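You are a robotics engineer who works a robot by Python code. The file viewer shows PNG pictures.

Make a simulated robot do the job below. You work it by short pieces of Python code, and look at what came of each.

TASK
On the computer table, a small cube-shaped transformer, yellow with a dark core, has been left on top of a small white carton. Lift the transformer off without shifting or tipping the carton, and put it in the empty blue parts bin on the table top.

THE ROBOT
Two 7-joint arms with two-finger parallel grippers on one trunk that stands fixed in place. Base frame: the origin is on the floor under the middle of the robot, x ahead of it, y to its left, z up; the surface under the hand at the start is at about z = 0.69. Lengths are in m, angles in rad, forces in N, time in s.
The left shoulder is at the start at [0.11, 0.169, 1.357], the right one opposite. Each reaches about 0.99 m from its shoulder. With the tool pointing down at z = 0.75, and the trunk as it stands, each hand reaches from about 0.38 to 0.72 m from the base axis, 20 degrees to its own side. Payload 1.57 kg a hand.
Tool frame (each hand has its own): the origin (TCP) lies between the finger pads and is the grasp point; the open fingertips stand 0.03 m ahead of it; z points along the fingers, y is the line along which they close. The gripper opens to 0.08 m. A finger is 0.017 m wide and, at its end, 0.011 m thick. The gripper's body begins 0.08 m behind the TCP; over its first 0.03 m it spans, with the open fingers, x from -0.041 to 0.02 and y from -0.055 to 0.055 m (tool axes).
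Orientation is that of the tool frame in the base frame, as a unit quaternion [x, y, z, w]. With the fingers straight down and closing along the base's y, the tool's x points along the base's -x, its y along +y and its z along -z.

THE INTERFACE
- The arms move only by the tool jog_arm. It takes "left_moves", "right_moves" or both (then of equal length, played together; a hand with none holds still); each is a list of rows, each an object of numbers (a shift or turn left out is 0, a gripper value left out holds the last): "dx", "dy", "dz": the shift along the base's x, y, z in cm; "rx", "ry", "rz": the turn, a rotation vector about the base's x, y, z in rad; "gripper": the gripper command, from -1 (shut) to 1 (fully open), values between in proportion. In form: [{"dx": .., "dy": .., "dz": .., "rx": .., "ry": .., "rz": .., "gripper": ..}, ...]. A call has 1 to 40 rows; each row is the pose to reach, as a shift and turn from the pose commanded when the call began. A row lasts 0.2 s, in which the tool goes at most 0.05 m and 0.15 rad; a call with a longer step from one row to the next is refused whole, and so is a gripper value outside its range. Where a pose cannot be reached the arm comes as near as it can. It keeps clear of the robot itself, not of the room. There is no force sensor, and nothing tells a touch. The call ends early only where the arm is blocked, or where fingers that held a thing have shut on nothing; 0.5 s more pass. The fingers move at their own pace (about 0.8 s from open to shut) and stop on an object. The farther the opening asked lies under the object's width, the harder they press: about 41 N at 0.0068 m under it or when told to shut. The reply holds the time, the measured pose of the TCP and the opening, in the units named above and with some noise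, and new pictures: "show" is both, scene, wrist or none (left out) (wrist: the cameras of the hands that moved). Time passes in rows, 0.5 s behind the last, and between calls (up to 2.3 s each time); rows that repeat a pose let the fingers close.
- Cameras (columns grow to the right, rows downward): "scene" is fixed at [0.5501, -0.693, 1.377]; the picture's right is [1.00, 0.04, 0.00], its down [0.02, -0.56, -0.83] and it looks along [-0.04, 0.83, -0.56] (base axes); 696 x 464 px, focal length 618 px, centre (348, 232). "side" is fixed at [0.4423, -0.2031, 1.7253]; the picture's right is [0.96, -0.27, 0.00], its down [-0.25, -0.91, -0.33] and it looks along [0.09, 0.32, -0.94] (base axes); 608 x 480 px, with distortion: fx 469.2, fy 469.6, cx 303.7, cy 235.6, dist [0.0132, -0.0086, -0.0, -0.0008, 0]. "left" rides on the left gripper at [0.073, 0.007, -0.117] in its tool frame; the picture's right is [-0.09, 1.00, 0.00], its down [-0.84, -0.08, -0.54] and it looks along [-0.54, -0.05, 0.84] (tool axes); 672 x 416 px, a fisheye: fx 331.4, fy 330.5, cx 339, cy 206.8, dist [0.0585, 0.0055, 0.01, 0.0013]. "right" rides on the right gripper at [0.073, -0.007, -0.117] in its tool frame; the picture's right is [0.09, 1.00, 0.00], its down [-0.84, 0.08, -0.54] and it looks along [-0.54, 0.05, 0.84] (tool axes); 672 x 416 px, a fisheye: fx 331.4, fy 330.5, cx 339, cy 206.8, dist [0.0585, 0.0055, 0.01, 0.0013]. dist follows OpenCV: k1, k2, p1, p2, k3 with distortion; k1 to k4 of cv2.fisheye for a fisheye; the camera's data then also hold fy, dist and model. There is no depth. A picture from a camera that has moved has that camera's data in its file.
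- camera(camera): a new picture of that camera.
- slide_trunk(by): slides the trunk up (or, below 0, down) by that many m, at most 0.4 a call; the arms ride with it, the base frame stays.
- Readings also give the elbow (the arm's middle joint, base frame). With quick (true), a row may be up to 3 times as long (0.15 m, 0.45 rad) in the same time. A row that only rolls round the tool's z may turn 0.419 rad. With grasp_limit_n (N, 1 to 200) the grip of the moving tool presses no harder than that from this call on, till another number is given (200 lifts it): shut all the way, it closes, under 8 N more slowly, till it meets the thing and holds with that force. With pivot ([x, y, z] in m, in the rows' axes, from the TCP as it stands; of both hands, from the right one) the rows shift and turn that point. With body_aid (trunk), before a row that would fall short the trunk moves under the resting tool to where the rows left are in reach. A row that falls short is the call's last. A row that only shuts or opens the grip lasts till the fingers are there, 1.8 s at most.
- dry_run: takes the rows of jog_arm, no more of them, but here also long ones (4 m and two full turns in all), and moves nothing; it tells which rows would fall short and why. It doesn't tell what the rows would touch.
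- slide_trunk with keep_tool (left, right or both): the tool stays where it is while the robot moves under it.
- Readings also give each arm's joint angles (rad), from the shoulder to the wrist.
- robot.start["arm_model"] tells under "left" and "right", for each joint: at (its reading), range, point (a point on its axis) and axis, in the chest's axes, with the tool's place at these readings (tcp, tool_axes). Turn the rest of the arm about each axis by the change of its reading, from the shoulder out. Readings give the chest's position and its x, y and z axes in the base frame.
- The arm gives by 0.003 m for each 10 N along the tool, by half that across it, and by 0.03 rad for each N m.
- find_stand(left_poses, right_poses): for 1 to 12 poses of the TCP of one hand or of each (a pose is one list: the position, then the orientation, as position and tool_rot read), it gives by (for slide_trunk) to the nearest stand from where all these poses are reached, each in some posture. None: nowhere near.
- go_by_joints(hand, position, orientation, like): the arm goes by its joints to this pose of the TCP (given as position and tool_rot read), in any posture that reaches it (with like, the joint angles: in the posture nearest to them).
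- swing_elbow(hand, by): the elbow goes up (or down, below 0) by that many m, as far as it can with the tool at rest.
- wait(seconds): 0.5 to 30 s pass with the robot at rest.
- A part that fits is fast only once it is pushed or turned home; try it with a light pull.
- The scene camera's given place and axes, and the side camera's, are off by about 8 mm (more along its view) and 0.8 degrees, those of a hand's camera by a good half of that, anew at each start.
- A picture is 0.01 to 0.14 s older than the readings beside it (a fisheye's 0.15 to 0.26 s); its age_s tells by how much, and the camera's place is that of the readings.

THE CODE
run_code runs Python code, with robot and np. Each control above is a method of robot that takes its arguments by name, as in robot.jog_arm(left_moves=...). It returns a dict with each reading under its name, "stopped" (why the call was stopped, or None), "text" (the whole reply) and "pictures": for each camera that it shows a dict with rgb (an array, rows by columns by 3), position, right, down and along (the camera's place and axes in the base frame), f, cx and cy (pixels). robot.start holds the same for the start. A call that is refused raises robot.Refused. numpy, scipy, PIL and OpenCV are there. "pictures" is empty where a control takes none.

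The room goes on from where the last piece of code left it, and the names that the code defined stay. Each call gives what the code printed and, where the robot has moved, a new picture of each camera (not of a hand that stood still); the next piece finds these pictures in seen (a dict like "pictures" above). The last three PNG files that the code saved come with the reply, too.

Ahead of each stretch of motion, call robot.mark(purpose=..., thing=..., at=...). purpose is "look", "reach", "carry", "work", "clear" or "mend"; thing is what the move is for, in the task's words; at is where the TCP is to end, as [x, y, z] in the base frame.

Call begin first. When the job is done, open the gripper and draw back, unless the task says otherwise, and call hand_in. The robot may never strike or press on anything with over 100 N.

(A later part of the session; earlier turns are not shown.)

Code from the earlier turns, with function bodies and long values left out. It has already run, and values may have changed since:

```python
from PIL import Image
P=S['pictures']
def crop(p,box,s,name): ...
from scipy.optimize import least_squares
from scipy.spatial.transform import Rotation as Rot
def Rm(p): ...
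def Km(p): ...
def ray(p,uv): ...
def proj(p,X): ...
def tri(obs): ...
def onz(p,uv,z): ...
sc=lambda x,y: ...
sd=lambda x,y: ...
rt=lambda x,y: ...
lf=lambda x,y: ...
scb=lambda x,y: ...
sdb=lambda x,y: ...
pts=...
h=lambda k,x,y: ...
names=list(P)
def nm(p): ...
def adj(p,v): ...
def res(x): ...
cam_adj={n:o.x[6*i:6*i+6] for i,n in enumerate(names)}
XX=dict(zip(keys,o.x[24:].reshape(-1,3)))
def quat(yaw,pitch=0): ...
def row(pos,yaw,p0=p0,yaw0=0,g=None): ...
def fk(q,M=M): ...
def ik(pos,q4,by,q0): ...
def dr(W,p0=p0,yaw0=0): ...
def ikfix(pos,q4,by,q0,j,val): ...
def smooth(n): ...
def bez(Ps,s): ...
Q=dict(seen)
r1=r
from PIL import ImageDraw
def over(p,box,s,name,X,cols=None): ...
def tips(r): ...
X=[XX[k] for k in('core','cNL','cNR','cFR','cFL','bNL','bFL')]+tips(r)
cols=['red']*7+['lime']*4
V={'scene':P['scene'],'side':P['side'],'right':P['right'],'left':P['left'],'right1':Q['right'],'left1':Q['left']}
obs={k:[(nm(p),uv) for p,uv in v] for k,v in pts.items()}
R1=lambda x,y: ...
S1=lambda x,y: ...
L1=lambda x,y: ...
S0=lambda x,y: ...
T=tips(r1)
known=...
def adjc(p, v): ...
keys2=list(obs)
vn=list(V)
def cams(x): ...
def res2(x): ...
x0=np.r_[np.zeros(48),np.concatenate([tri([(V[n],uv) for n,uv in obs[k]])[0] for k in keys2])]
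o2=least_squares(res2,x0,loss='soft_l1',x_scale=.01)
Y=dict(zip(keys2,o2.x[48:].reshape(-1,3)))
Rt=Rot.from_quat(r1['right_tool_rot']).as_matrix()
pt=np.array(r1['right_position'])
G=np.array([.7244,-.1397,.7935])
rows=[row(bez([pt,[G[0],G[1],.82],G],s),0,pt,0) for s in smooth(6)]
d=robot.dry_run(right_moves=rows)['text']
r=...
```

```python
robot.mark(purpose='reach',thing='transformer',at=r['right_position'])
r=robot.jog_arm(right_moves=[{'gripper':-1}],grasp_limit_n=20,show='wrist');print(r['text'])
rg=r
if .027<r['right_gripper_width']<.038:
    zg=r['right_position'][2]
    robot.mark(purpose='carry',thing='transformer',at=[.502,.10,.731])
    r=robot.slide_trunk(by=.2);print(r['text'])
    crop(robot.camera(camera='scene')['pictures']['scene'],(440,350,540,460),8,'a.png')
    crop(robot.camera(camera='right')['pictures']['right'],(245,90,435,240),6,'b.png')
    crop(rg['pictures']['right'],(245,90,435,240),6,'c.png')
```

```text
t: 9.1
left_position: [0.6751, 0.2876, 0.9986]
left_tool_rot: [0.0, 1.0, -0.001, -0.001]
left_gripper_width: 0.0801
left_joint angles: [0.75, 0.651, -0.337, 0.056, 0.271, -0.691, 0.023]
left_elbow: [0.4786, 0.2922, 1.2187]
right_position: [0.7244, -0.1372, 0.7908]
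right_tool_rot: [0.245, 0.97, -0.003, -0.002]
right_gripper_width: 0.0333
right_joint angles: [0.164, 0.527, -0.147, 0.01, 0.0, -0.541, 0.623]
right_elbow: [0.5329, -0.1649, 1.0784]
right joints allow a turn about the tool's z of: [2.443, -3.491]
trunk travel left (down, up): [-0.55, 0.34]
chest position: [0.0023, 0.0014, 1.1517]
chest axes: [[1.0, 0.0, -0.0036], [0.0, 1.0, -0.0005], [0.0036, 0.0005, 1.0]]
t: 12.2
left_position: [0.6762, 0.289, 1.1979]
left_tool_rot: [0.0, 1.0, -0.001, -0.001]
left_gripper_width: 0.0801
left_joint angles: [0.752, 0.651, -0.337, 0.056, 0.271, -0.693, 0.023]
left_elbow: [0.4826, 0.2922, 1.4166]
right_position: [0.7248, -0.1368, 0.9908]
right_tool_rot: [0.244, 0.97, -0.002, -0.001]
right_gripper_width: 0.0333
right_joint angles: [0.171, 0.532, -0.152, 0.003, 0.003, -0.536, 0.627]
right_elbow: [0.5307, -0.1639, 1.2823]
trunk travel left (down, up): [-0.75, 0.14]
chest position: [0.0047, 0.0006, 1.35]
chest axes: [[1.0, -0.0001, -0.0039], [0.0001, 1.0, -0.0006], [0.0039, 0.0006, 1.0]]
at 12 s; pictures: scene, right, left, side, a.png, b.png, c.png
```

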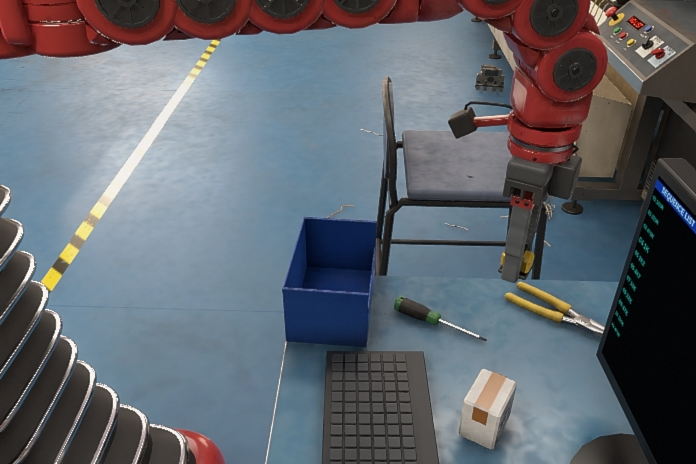

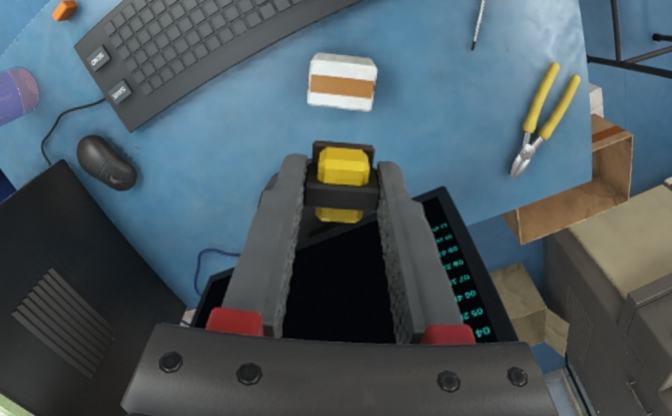

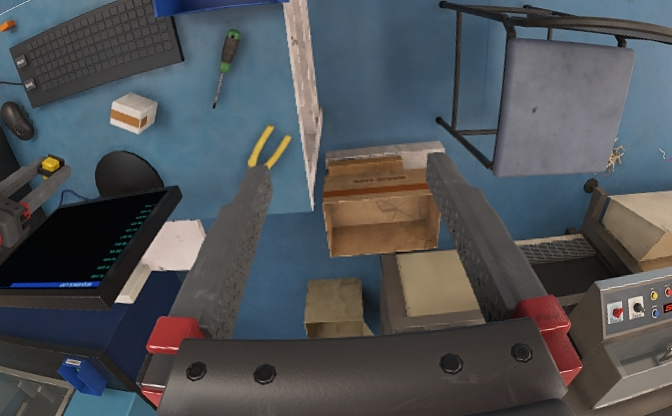

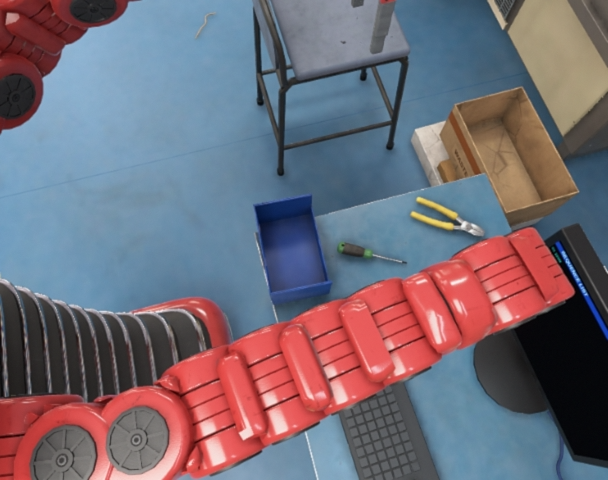

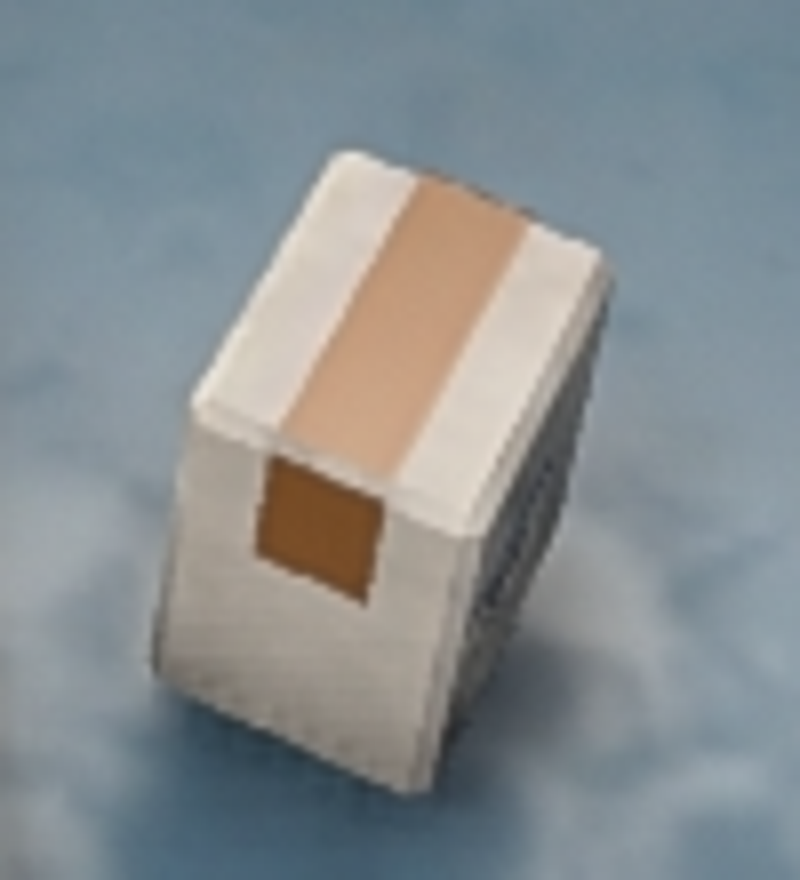

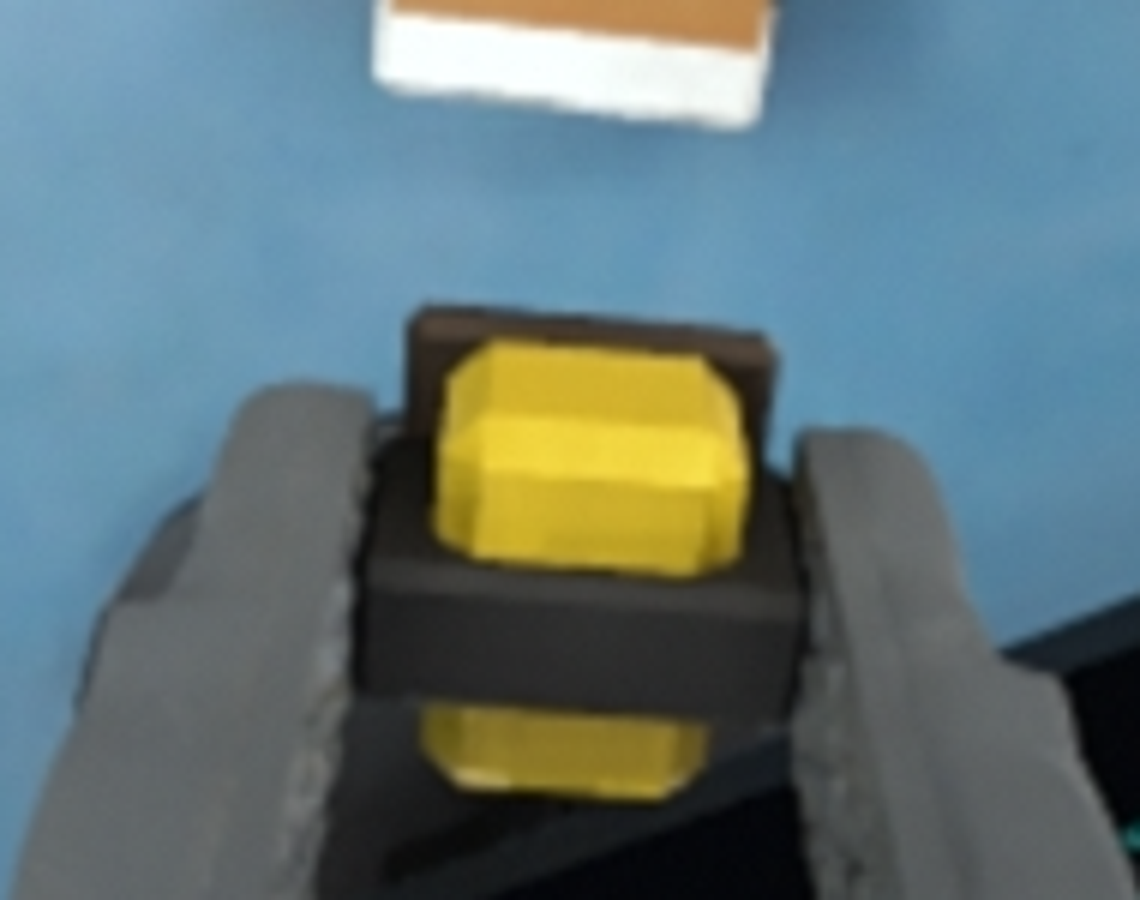

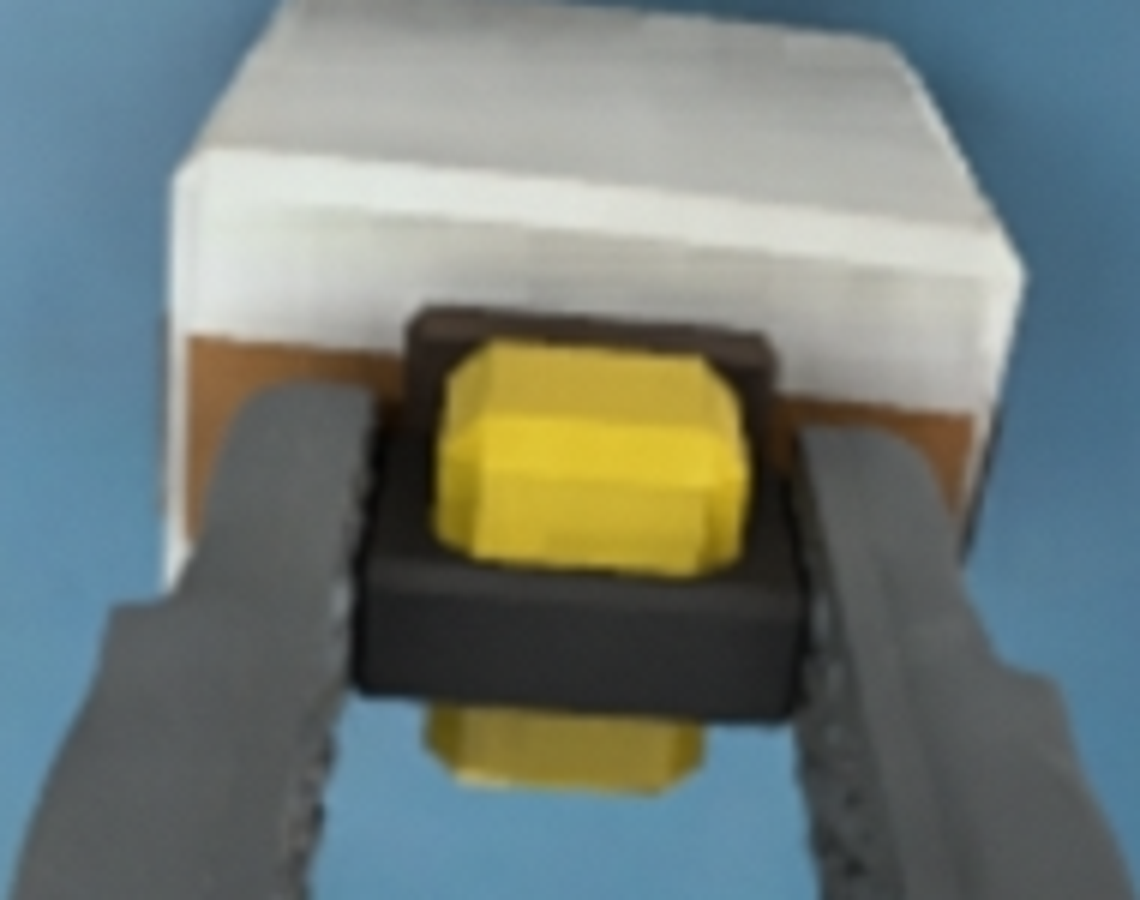

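```python
pc=np.array(r['right_position'])
E=np.array([.502,.103,.7315])
ctrl=[pc,[.62,-.01,.93],[.502,.103,.90],[.502,.103,.86],E]
ss=np.linspace(0,1,400);cur=np.array([bez(ctrl,s) for s in ss]);L=np.r_[0,np.cumsum(np.linalg.norm(np.diff(cur,axis=0),axis=1))]
u=np.arange(1,23)/22; prof=6*u**2-8*u**3+3*u**4
way=[bez(ctrl,np.interp(s*L[-1],L,ss)) for s in prof[:-2]]+[E]
print(np.round(way,3))
rows=[row(w,0,pc,0) for w in way]
d=robot.dry_run(right_moves=rows+[row([.502,.103,.86],0,pc,0)])['text'];print(d)
if 'every row' in d:
    robot.mark(purpose='carry',thing='transformer',at=E.tolist())
    r=robot.jog_arm(right_moves=rows);print(r['text'])
```

```text
[[ 0.722 -0.133  0.989]
 [ 0.712 -0.122  0.984]
 [ 0.699 -0.106  0.976]
 [ 0.681 -0.085  0.967]
 [ 0.66  -0.062  0.957]
 [ 0.637 -0.037  0.946]
 [ 0.613 -0.011  0.934]
 [ 0.589  0.015  0.922]
 [ 0.565  0.04   0.907]
 [ 0.543  0.062  0.891]
 [ 0.525  0.08   0.87 ]
 [ 0.512  0.093  0.845]
 [ 0.506  0.099  0.82 ]
 [ 0.503  0.102  0.797]
 [ 0.502  0.103  0.777]
 [ 0.502  0.103  0.762]
 [ 0.502  0.103  0.75 ]
 [ 0.502  0.103  0.741]
 [ 0.502  0.103  0.736]
 [ 0.502  0.103  0.733]
 [ 0.502  0.103  0.732]]
every row is in reach
t: 16.9
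left_position: [0.6747, 0.2893, 1.199]
left_tool_rot: [0.0, 1.0, -0.001, -0.001]
left_gripper_width: 0.0801
left_joint angles: [0.749, 0.648, -0.335, 0.061, 0.264, -0.696, 0.023]
left_elbow: [0.4804, 0.2917, 1.4156]
right_position: [0.5187, 0.0818, 0.864]
right_tool_rot: [0.243, 0.97, -0.002, 0.0]
right_gripper_width: 0.0036
right_joint angles: [-1.136, 0.175, 0.524, 0.3, 0.906, -0.628, 1.29]
right_elbow: [0.3796, -0.0614, 1.1095]
right joints allow a turn about the tool's z of: [1.745, -4.189]
trunk travel left (down, up): [-0.75, 0.14]
chest position: [0.0046, 0.0016, 1.3513]
chest axes: [[1.0, 0.0, -0.003], [0.0, 1.0, -0.0011], [0.003, 0.0011, 1.0]]
stopped in row 12 (right hand): the held thing left the tool; the commanded pose is now the measured one
at 17 s; pictures: scene, right, side
```

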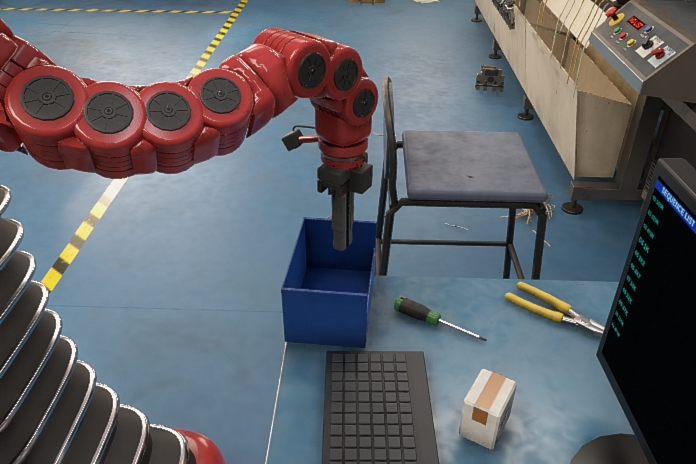

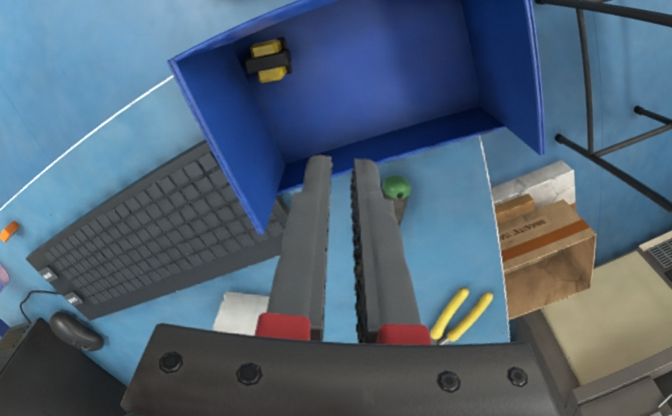

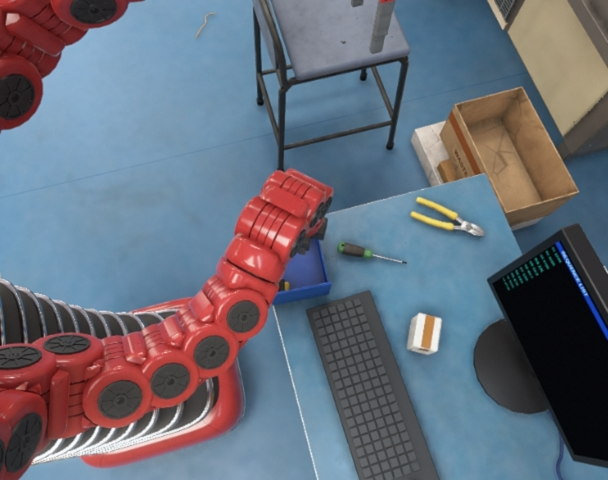

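```python
r2=r
Z={n:robot.camera(camera=n)['pictures'][n] for n in names}
crop(Z['right'],(160,0,380,150),6,'a.png')
im=Image.new('RGB',(1560,960))
for i,p in enumerate((P['scene'],Z['scene'])):
    im.paste(Image.fromarray(p['rgb']).crop((270,200,400,360)).resize((780,960),Image.BICUBIC),(780*i,0))
im.save('b.png')
crop(Z['side'],(255,255,345,315),12,'c.png')
cr=adjc(Z['right'],o2.x[6:12])
print(onz(cr,(267,63),.723),onz(cr,(170,60),.80),onz(cr,(260,234),.80),onz(cr,(542,153),.80))
```

```text
[0.4633 0.0453 0.723 ] [0.4328 0.0162 0.8   ] [0.5578 0.0057 0.8   ] [0.5707 0.2007 0.8   ]
at 17 s; pictures: a.png, b.png, c.png
```

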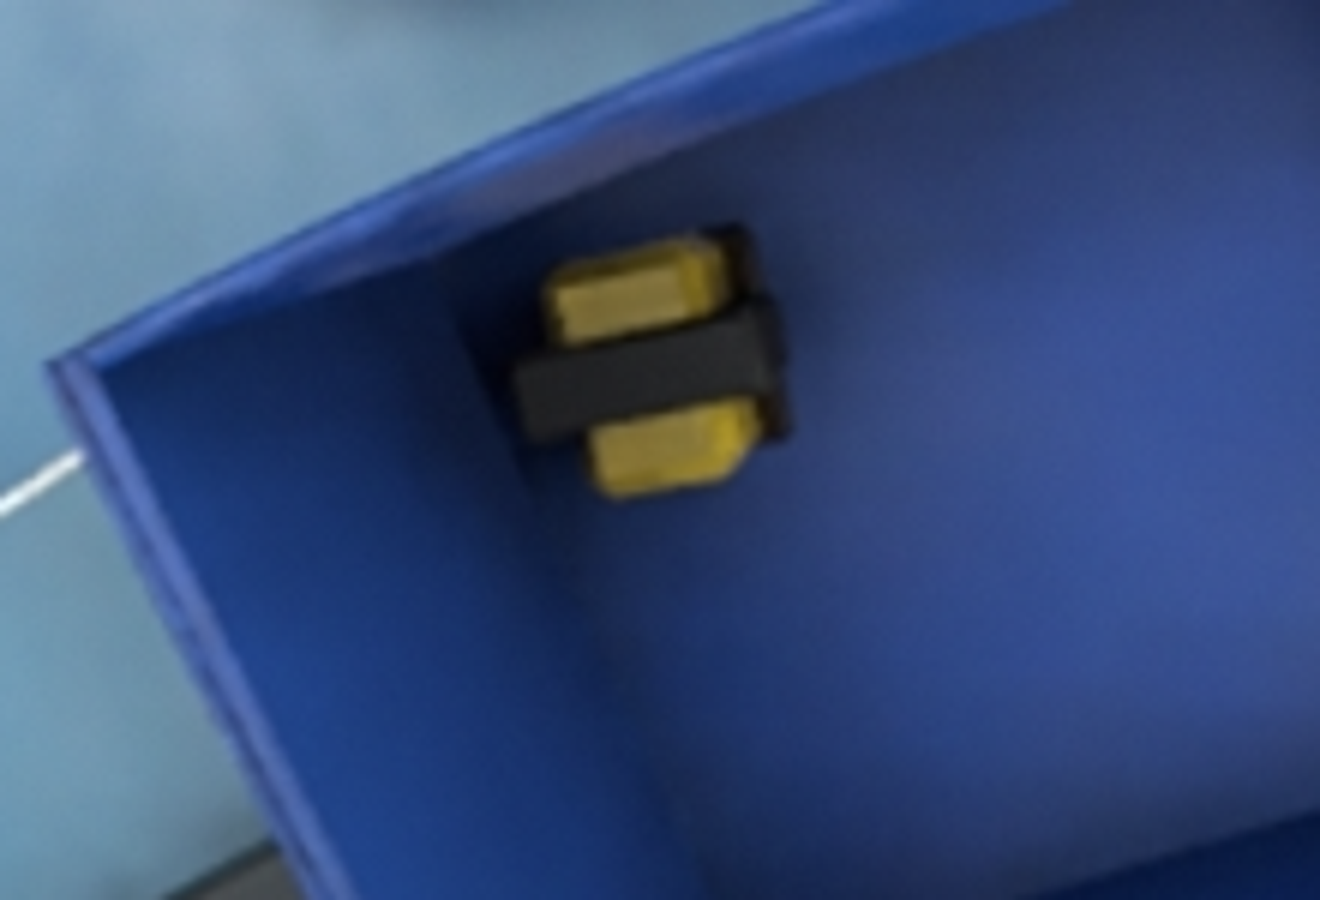

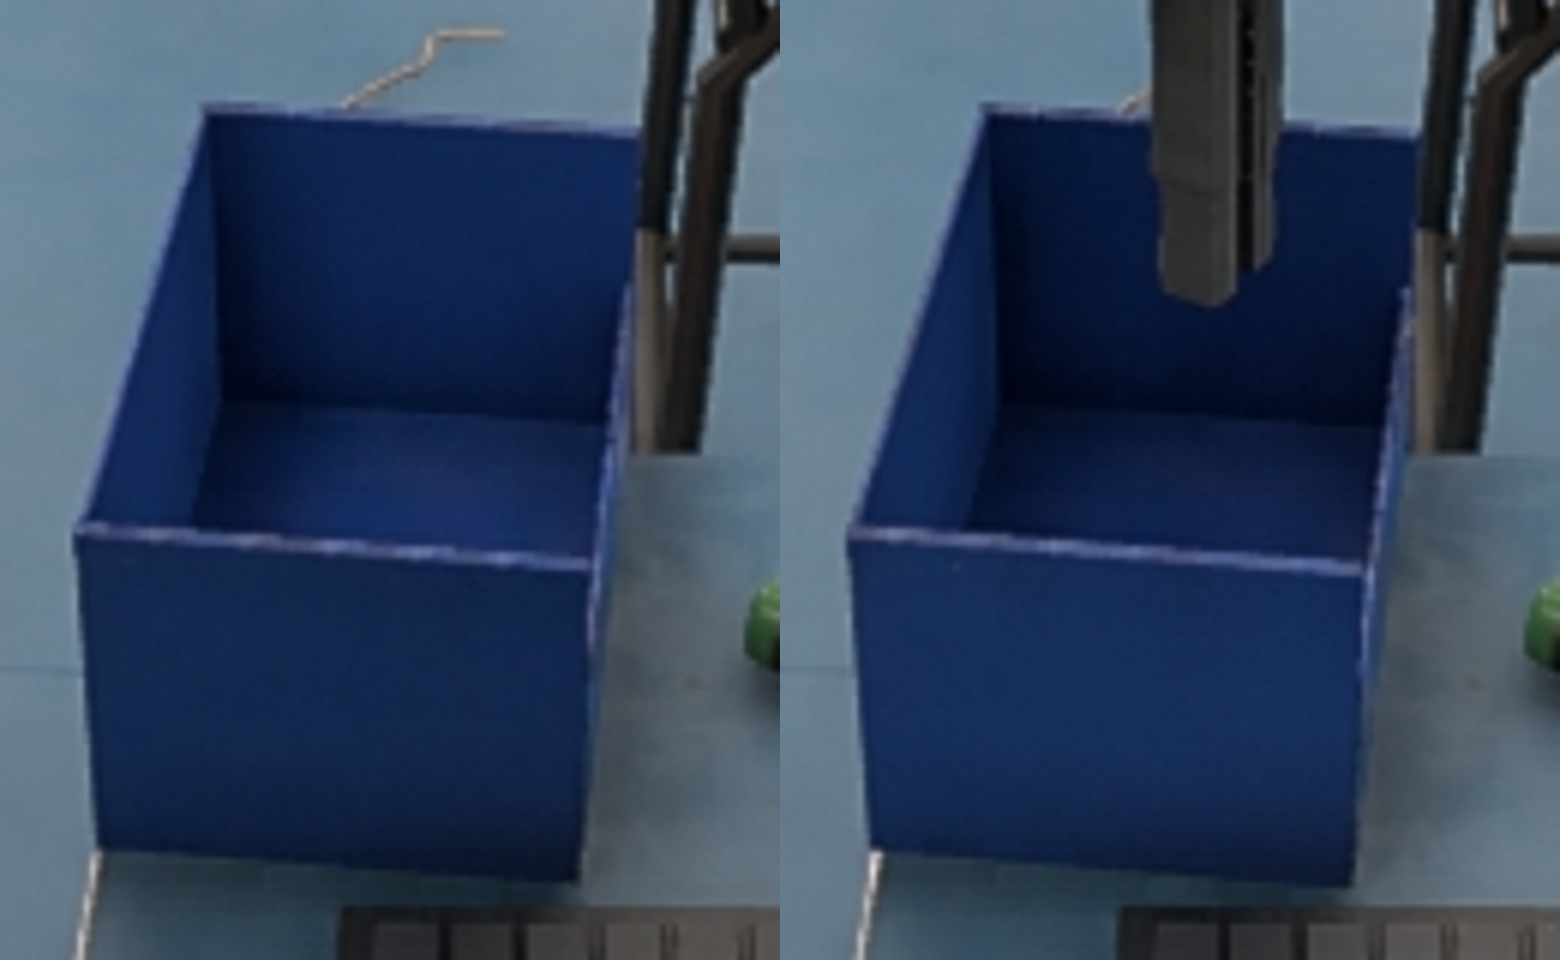

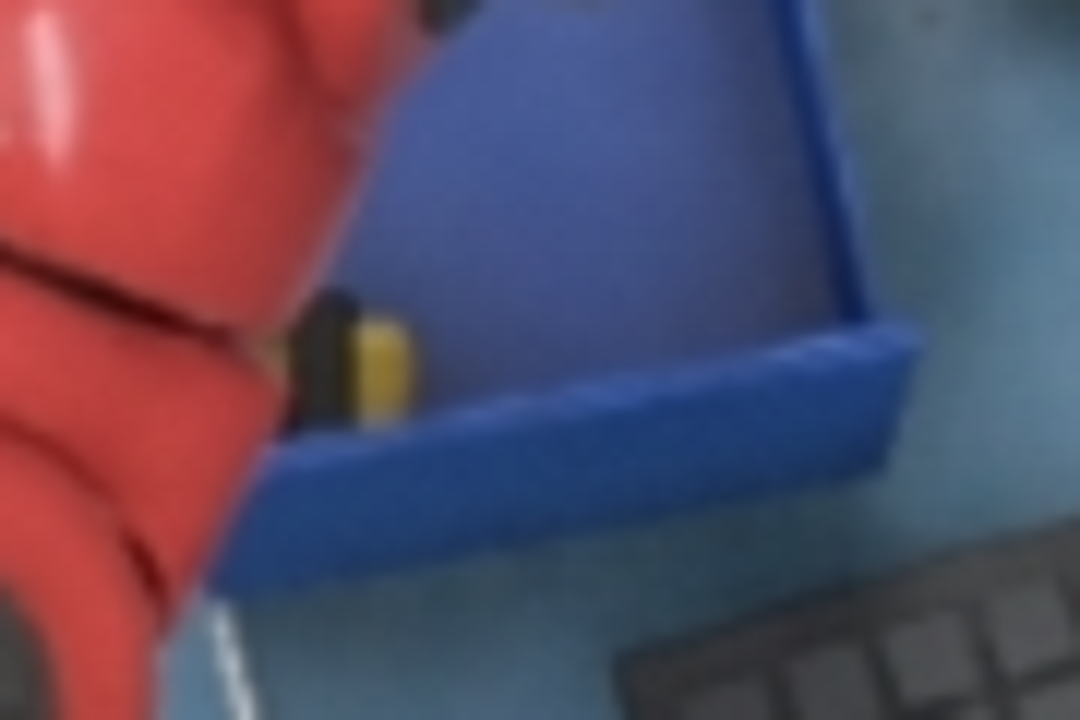

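```python
pc=np.array(r['right_position'])
for dv in([0,0,.07],[.02,-.04,.06],[.04,-.06,.06],[0,0,.04]):
    rows=[row(pc+np.array(dv)*s,0,pc,0,g=1) for s in smooth(7)]
    d=robot.dry_run(right_moves=rows)['text'];print(dv,d)
    if 'every row' in d:
        robot.mark(purpose='clear',thing='transformer',at=(pc+dv).tolist())
        r=robot.jog_arm(right_moves=rows);print(r['text'])
        break
Z={n:robot.camera(camera=n)['pictures'][n] for n in names}
im=Image.new('RGB',(1400,770))
for i,p in enumerate((P['scene'],Z['scene'])):
    im.paste(Image.fromarray(p['rgb']).crop((440,350,540,460)).resize((700,770),Image.BICUBIC),(700*i,0))
im.save('a.png')
```

```text
[0, 0, 0.07] every row is in reach
t: 19.5
left_position: [0.6748, 0.2891, 1.1991]
left_tool_rot: [0.0, 1.0, -0.001, -0.001]
left_gripper_width: 0.0801
left_joint angles: [0.747, 0.648, -0.335, 0.061, 0.264, -0.696, 0.023]
left_elbow: [0.4804, 0.2917, 1.4156]
right_position: [0.5201, 0.0793, 0.9328]
right_tool_rot: [0.243, 0.97, -0.002, -0.002]
right_gripper_width: 0.08
right_joint angles: [-1.084, 0.202, 0.572, 0.339, 1.025, -0.693, 1.349]
right_elbow: [0.3948, -0.067, 1.1538]
right joints allow a turn about the tool's z of: [1.571, -4.363]
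trunk travel left (down, up): [-0.75, 0.14]
chest position: [0.0046, 0.0016, 1.3513]
chest axes: [[1.0, 0.0, -0.0031], [0.0, 1.0, -0.001], [0.0031, 0.001, 1.0]]
at 19 s; pictures: scene, right, side, a.png
```

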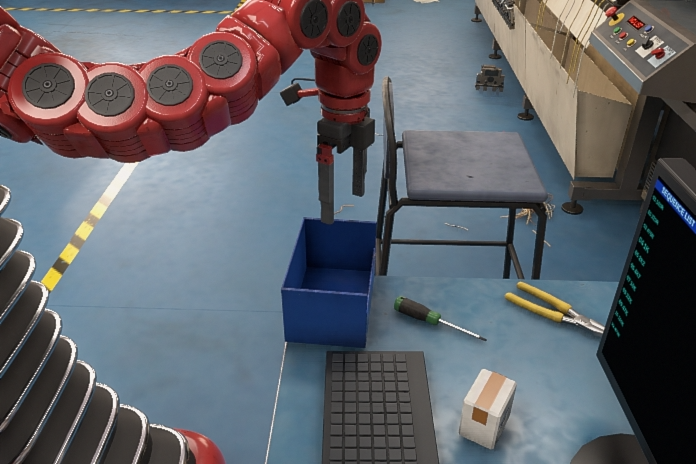

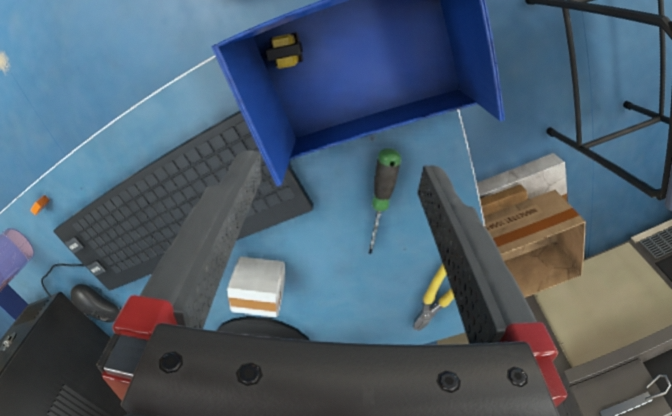

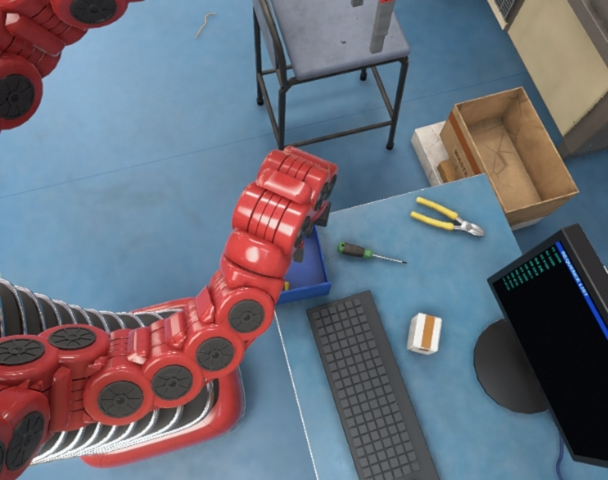

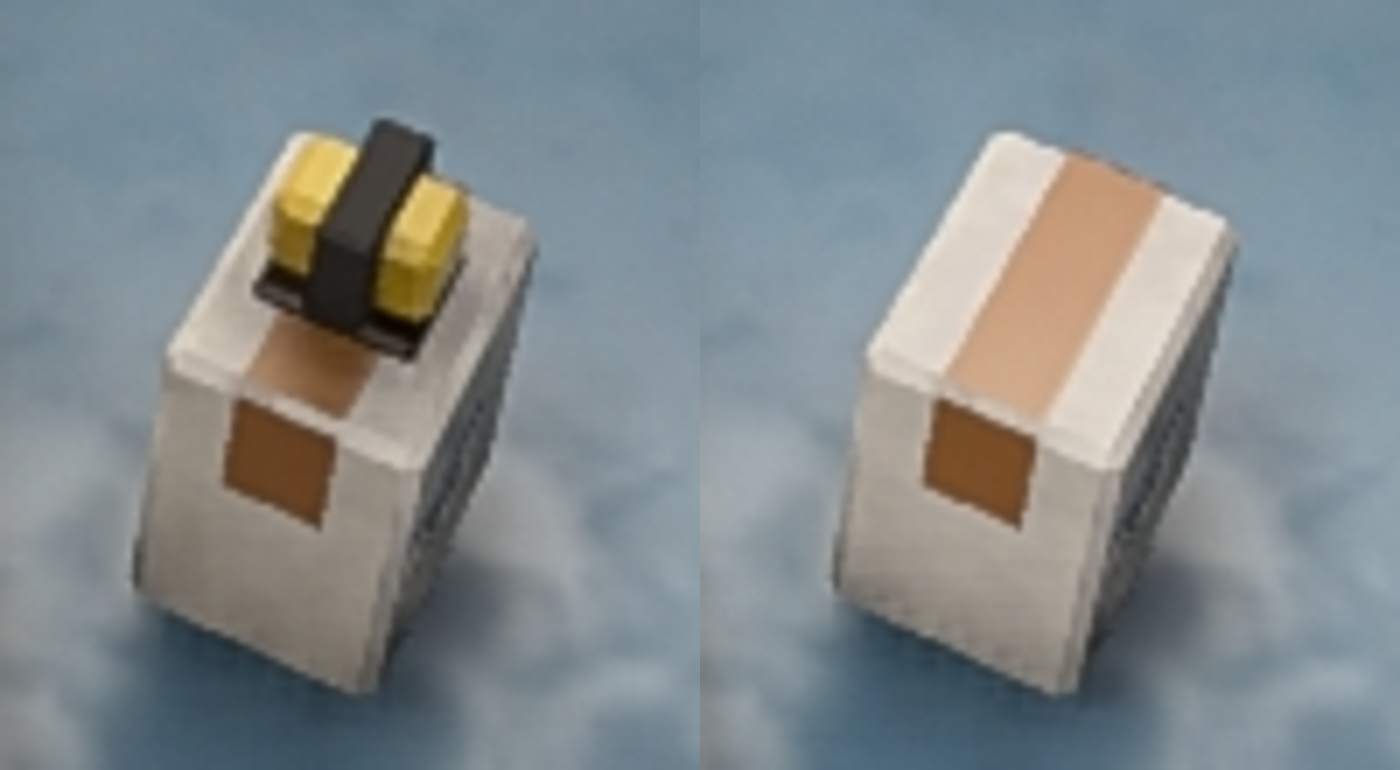

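Request:
hand_in()

```text
Handed in.
```

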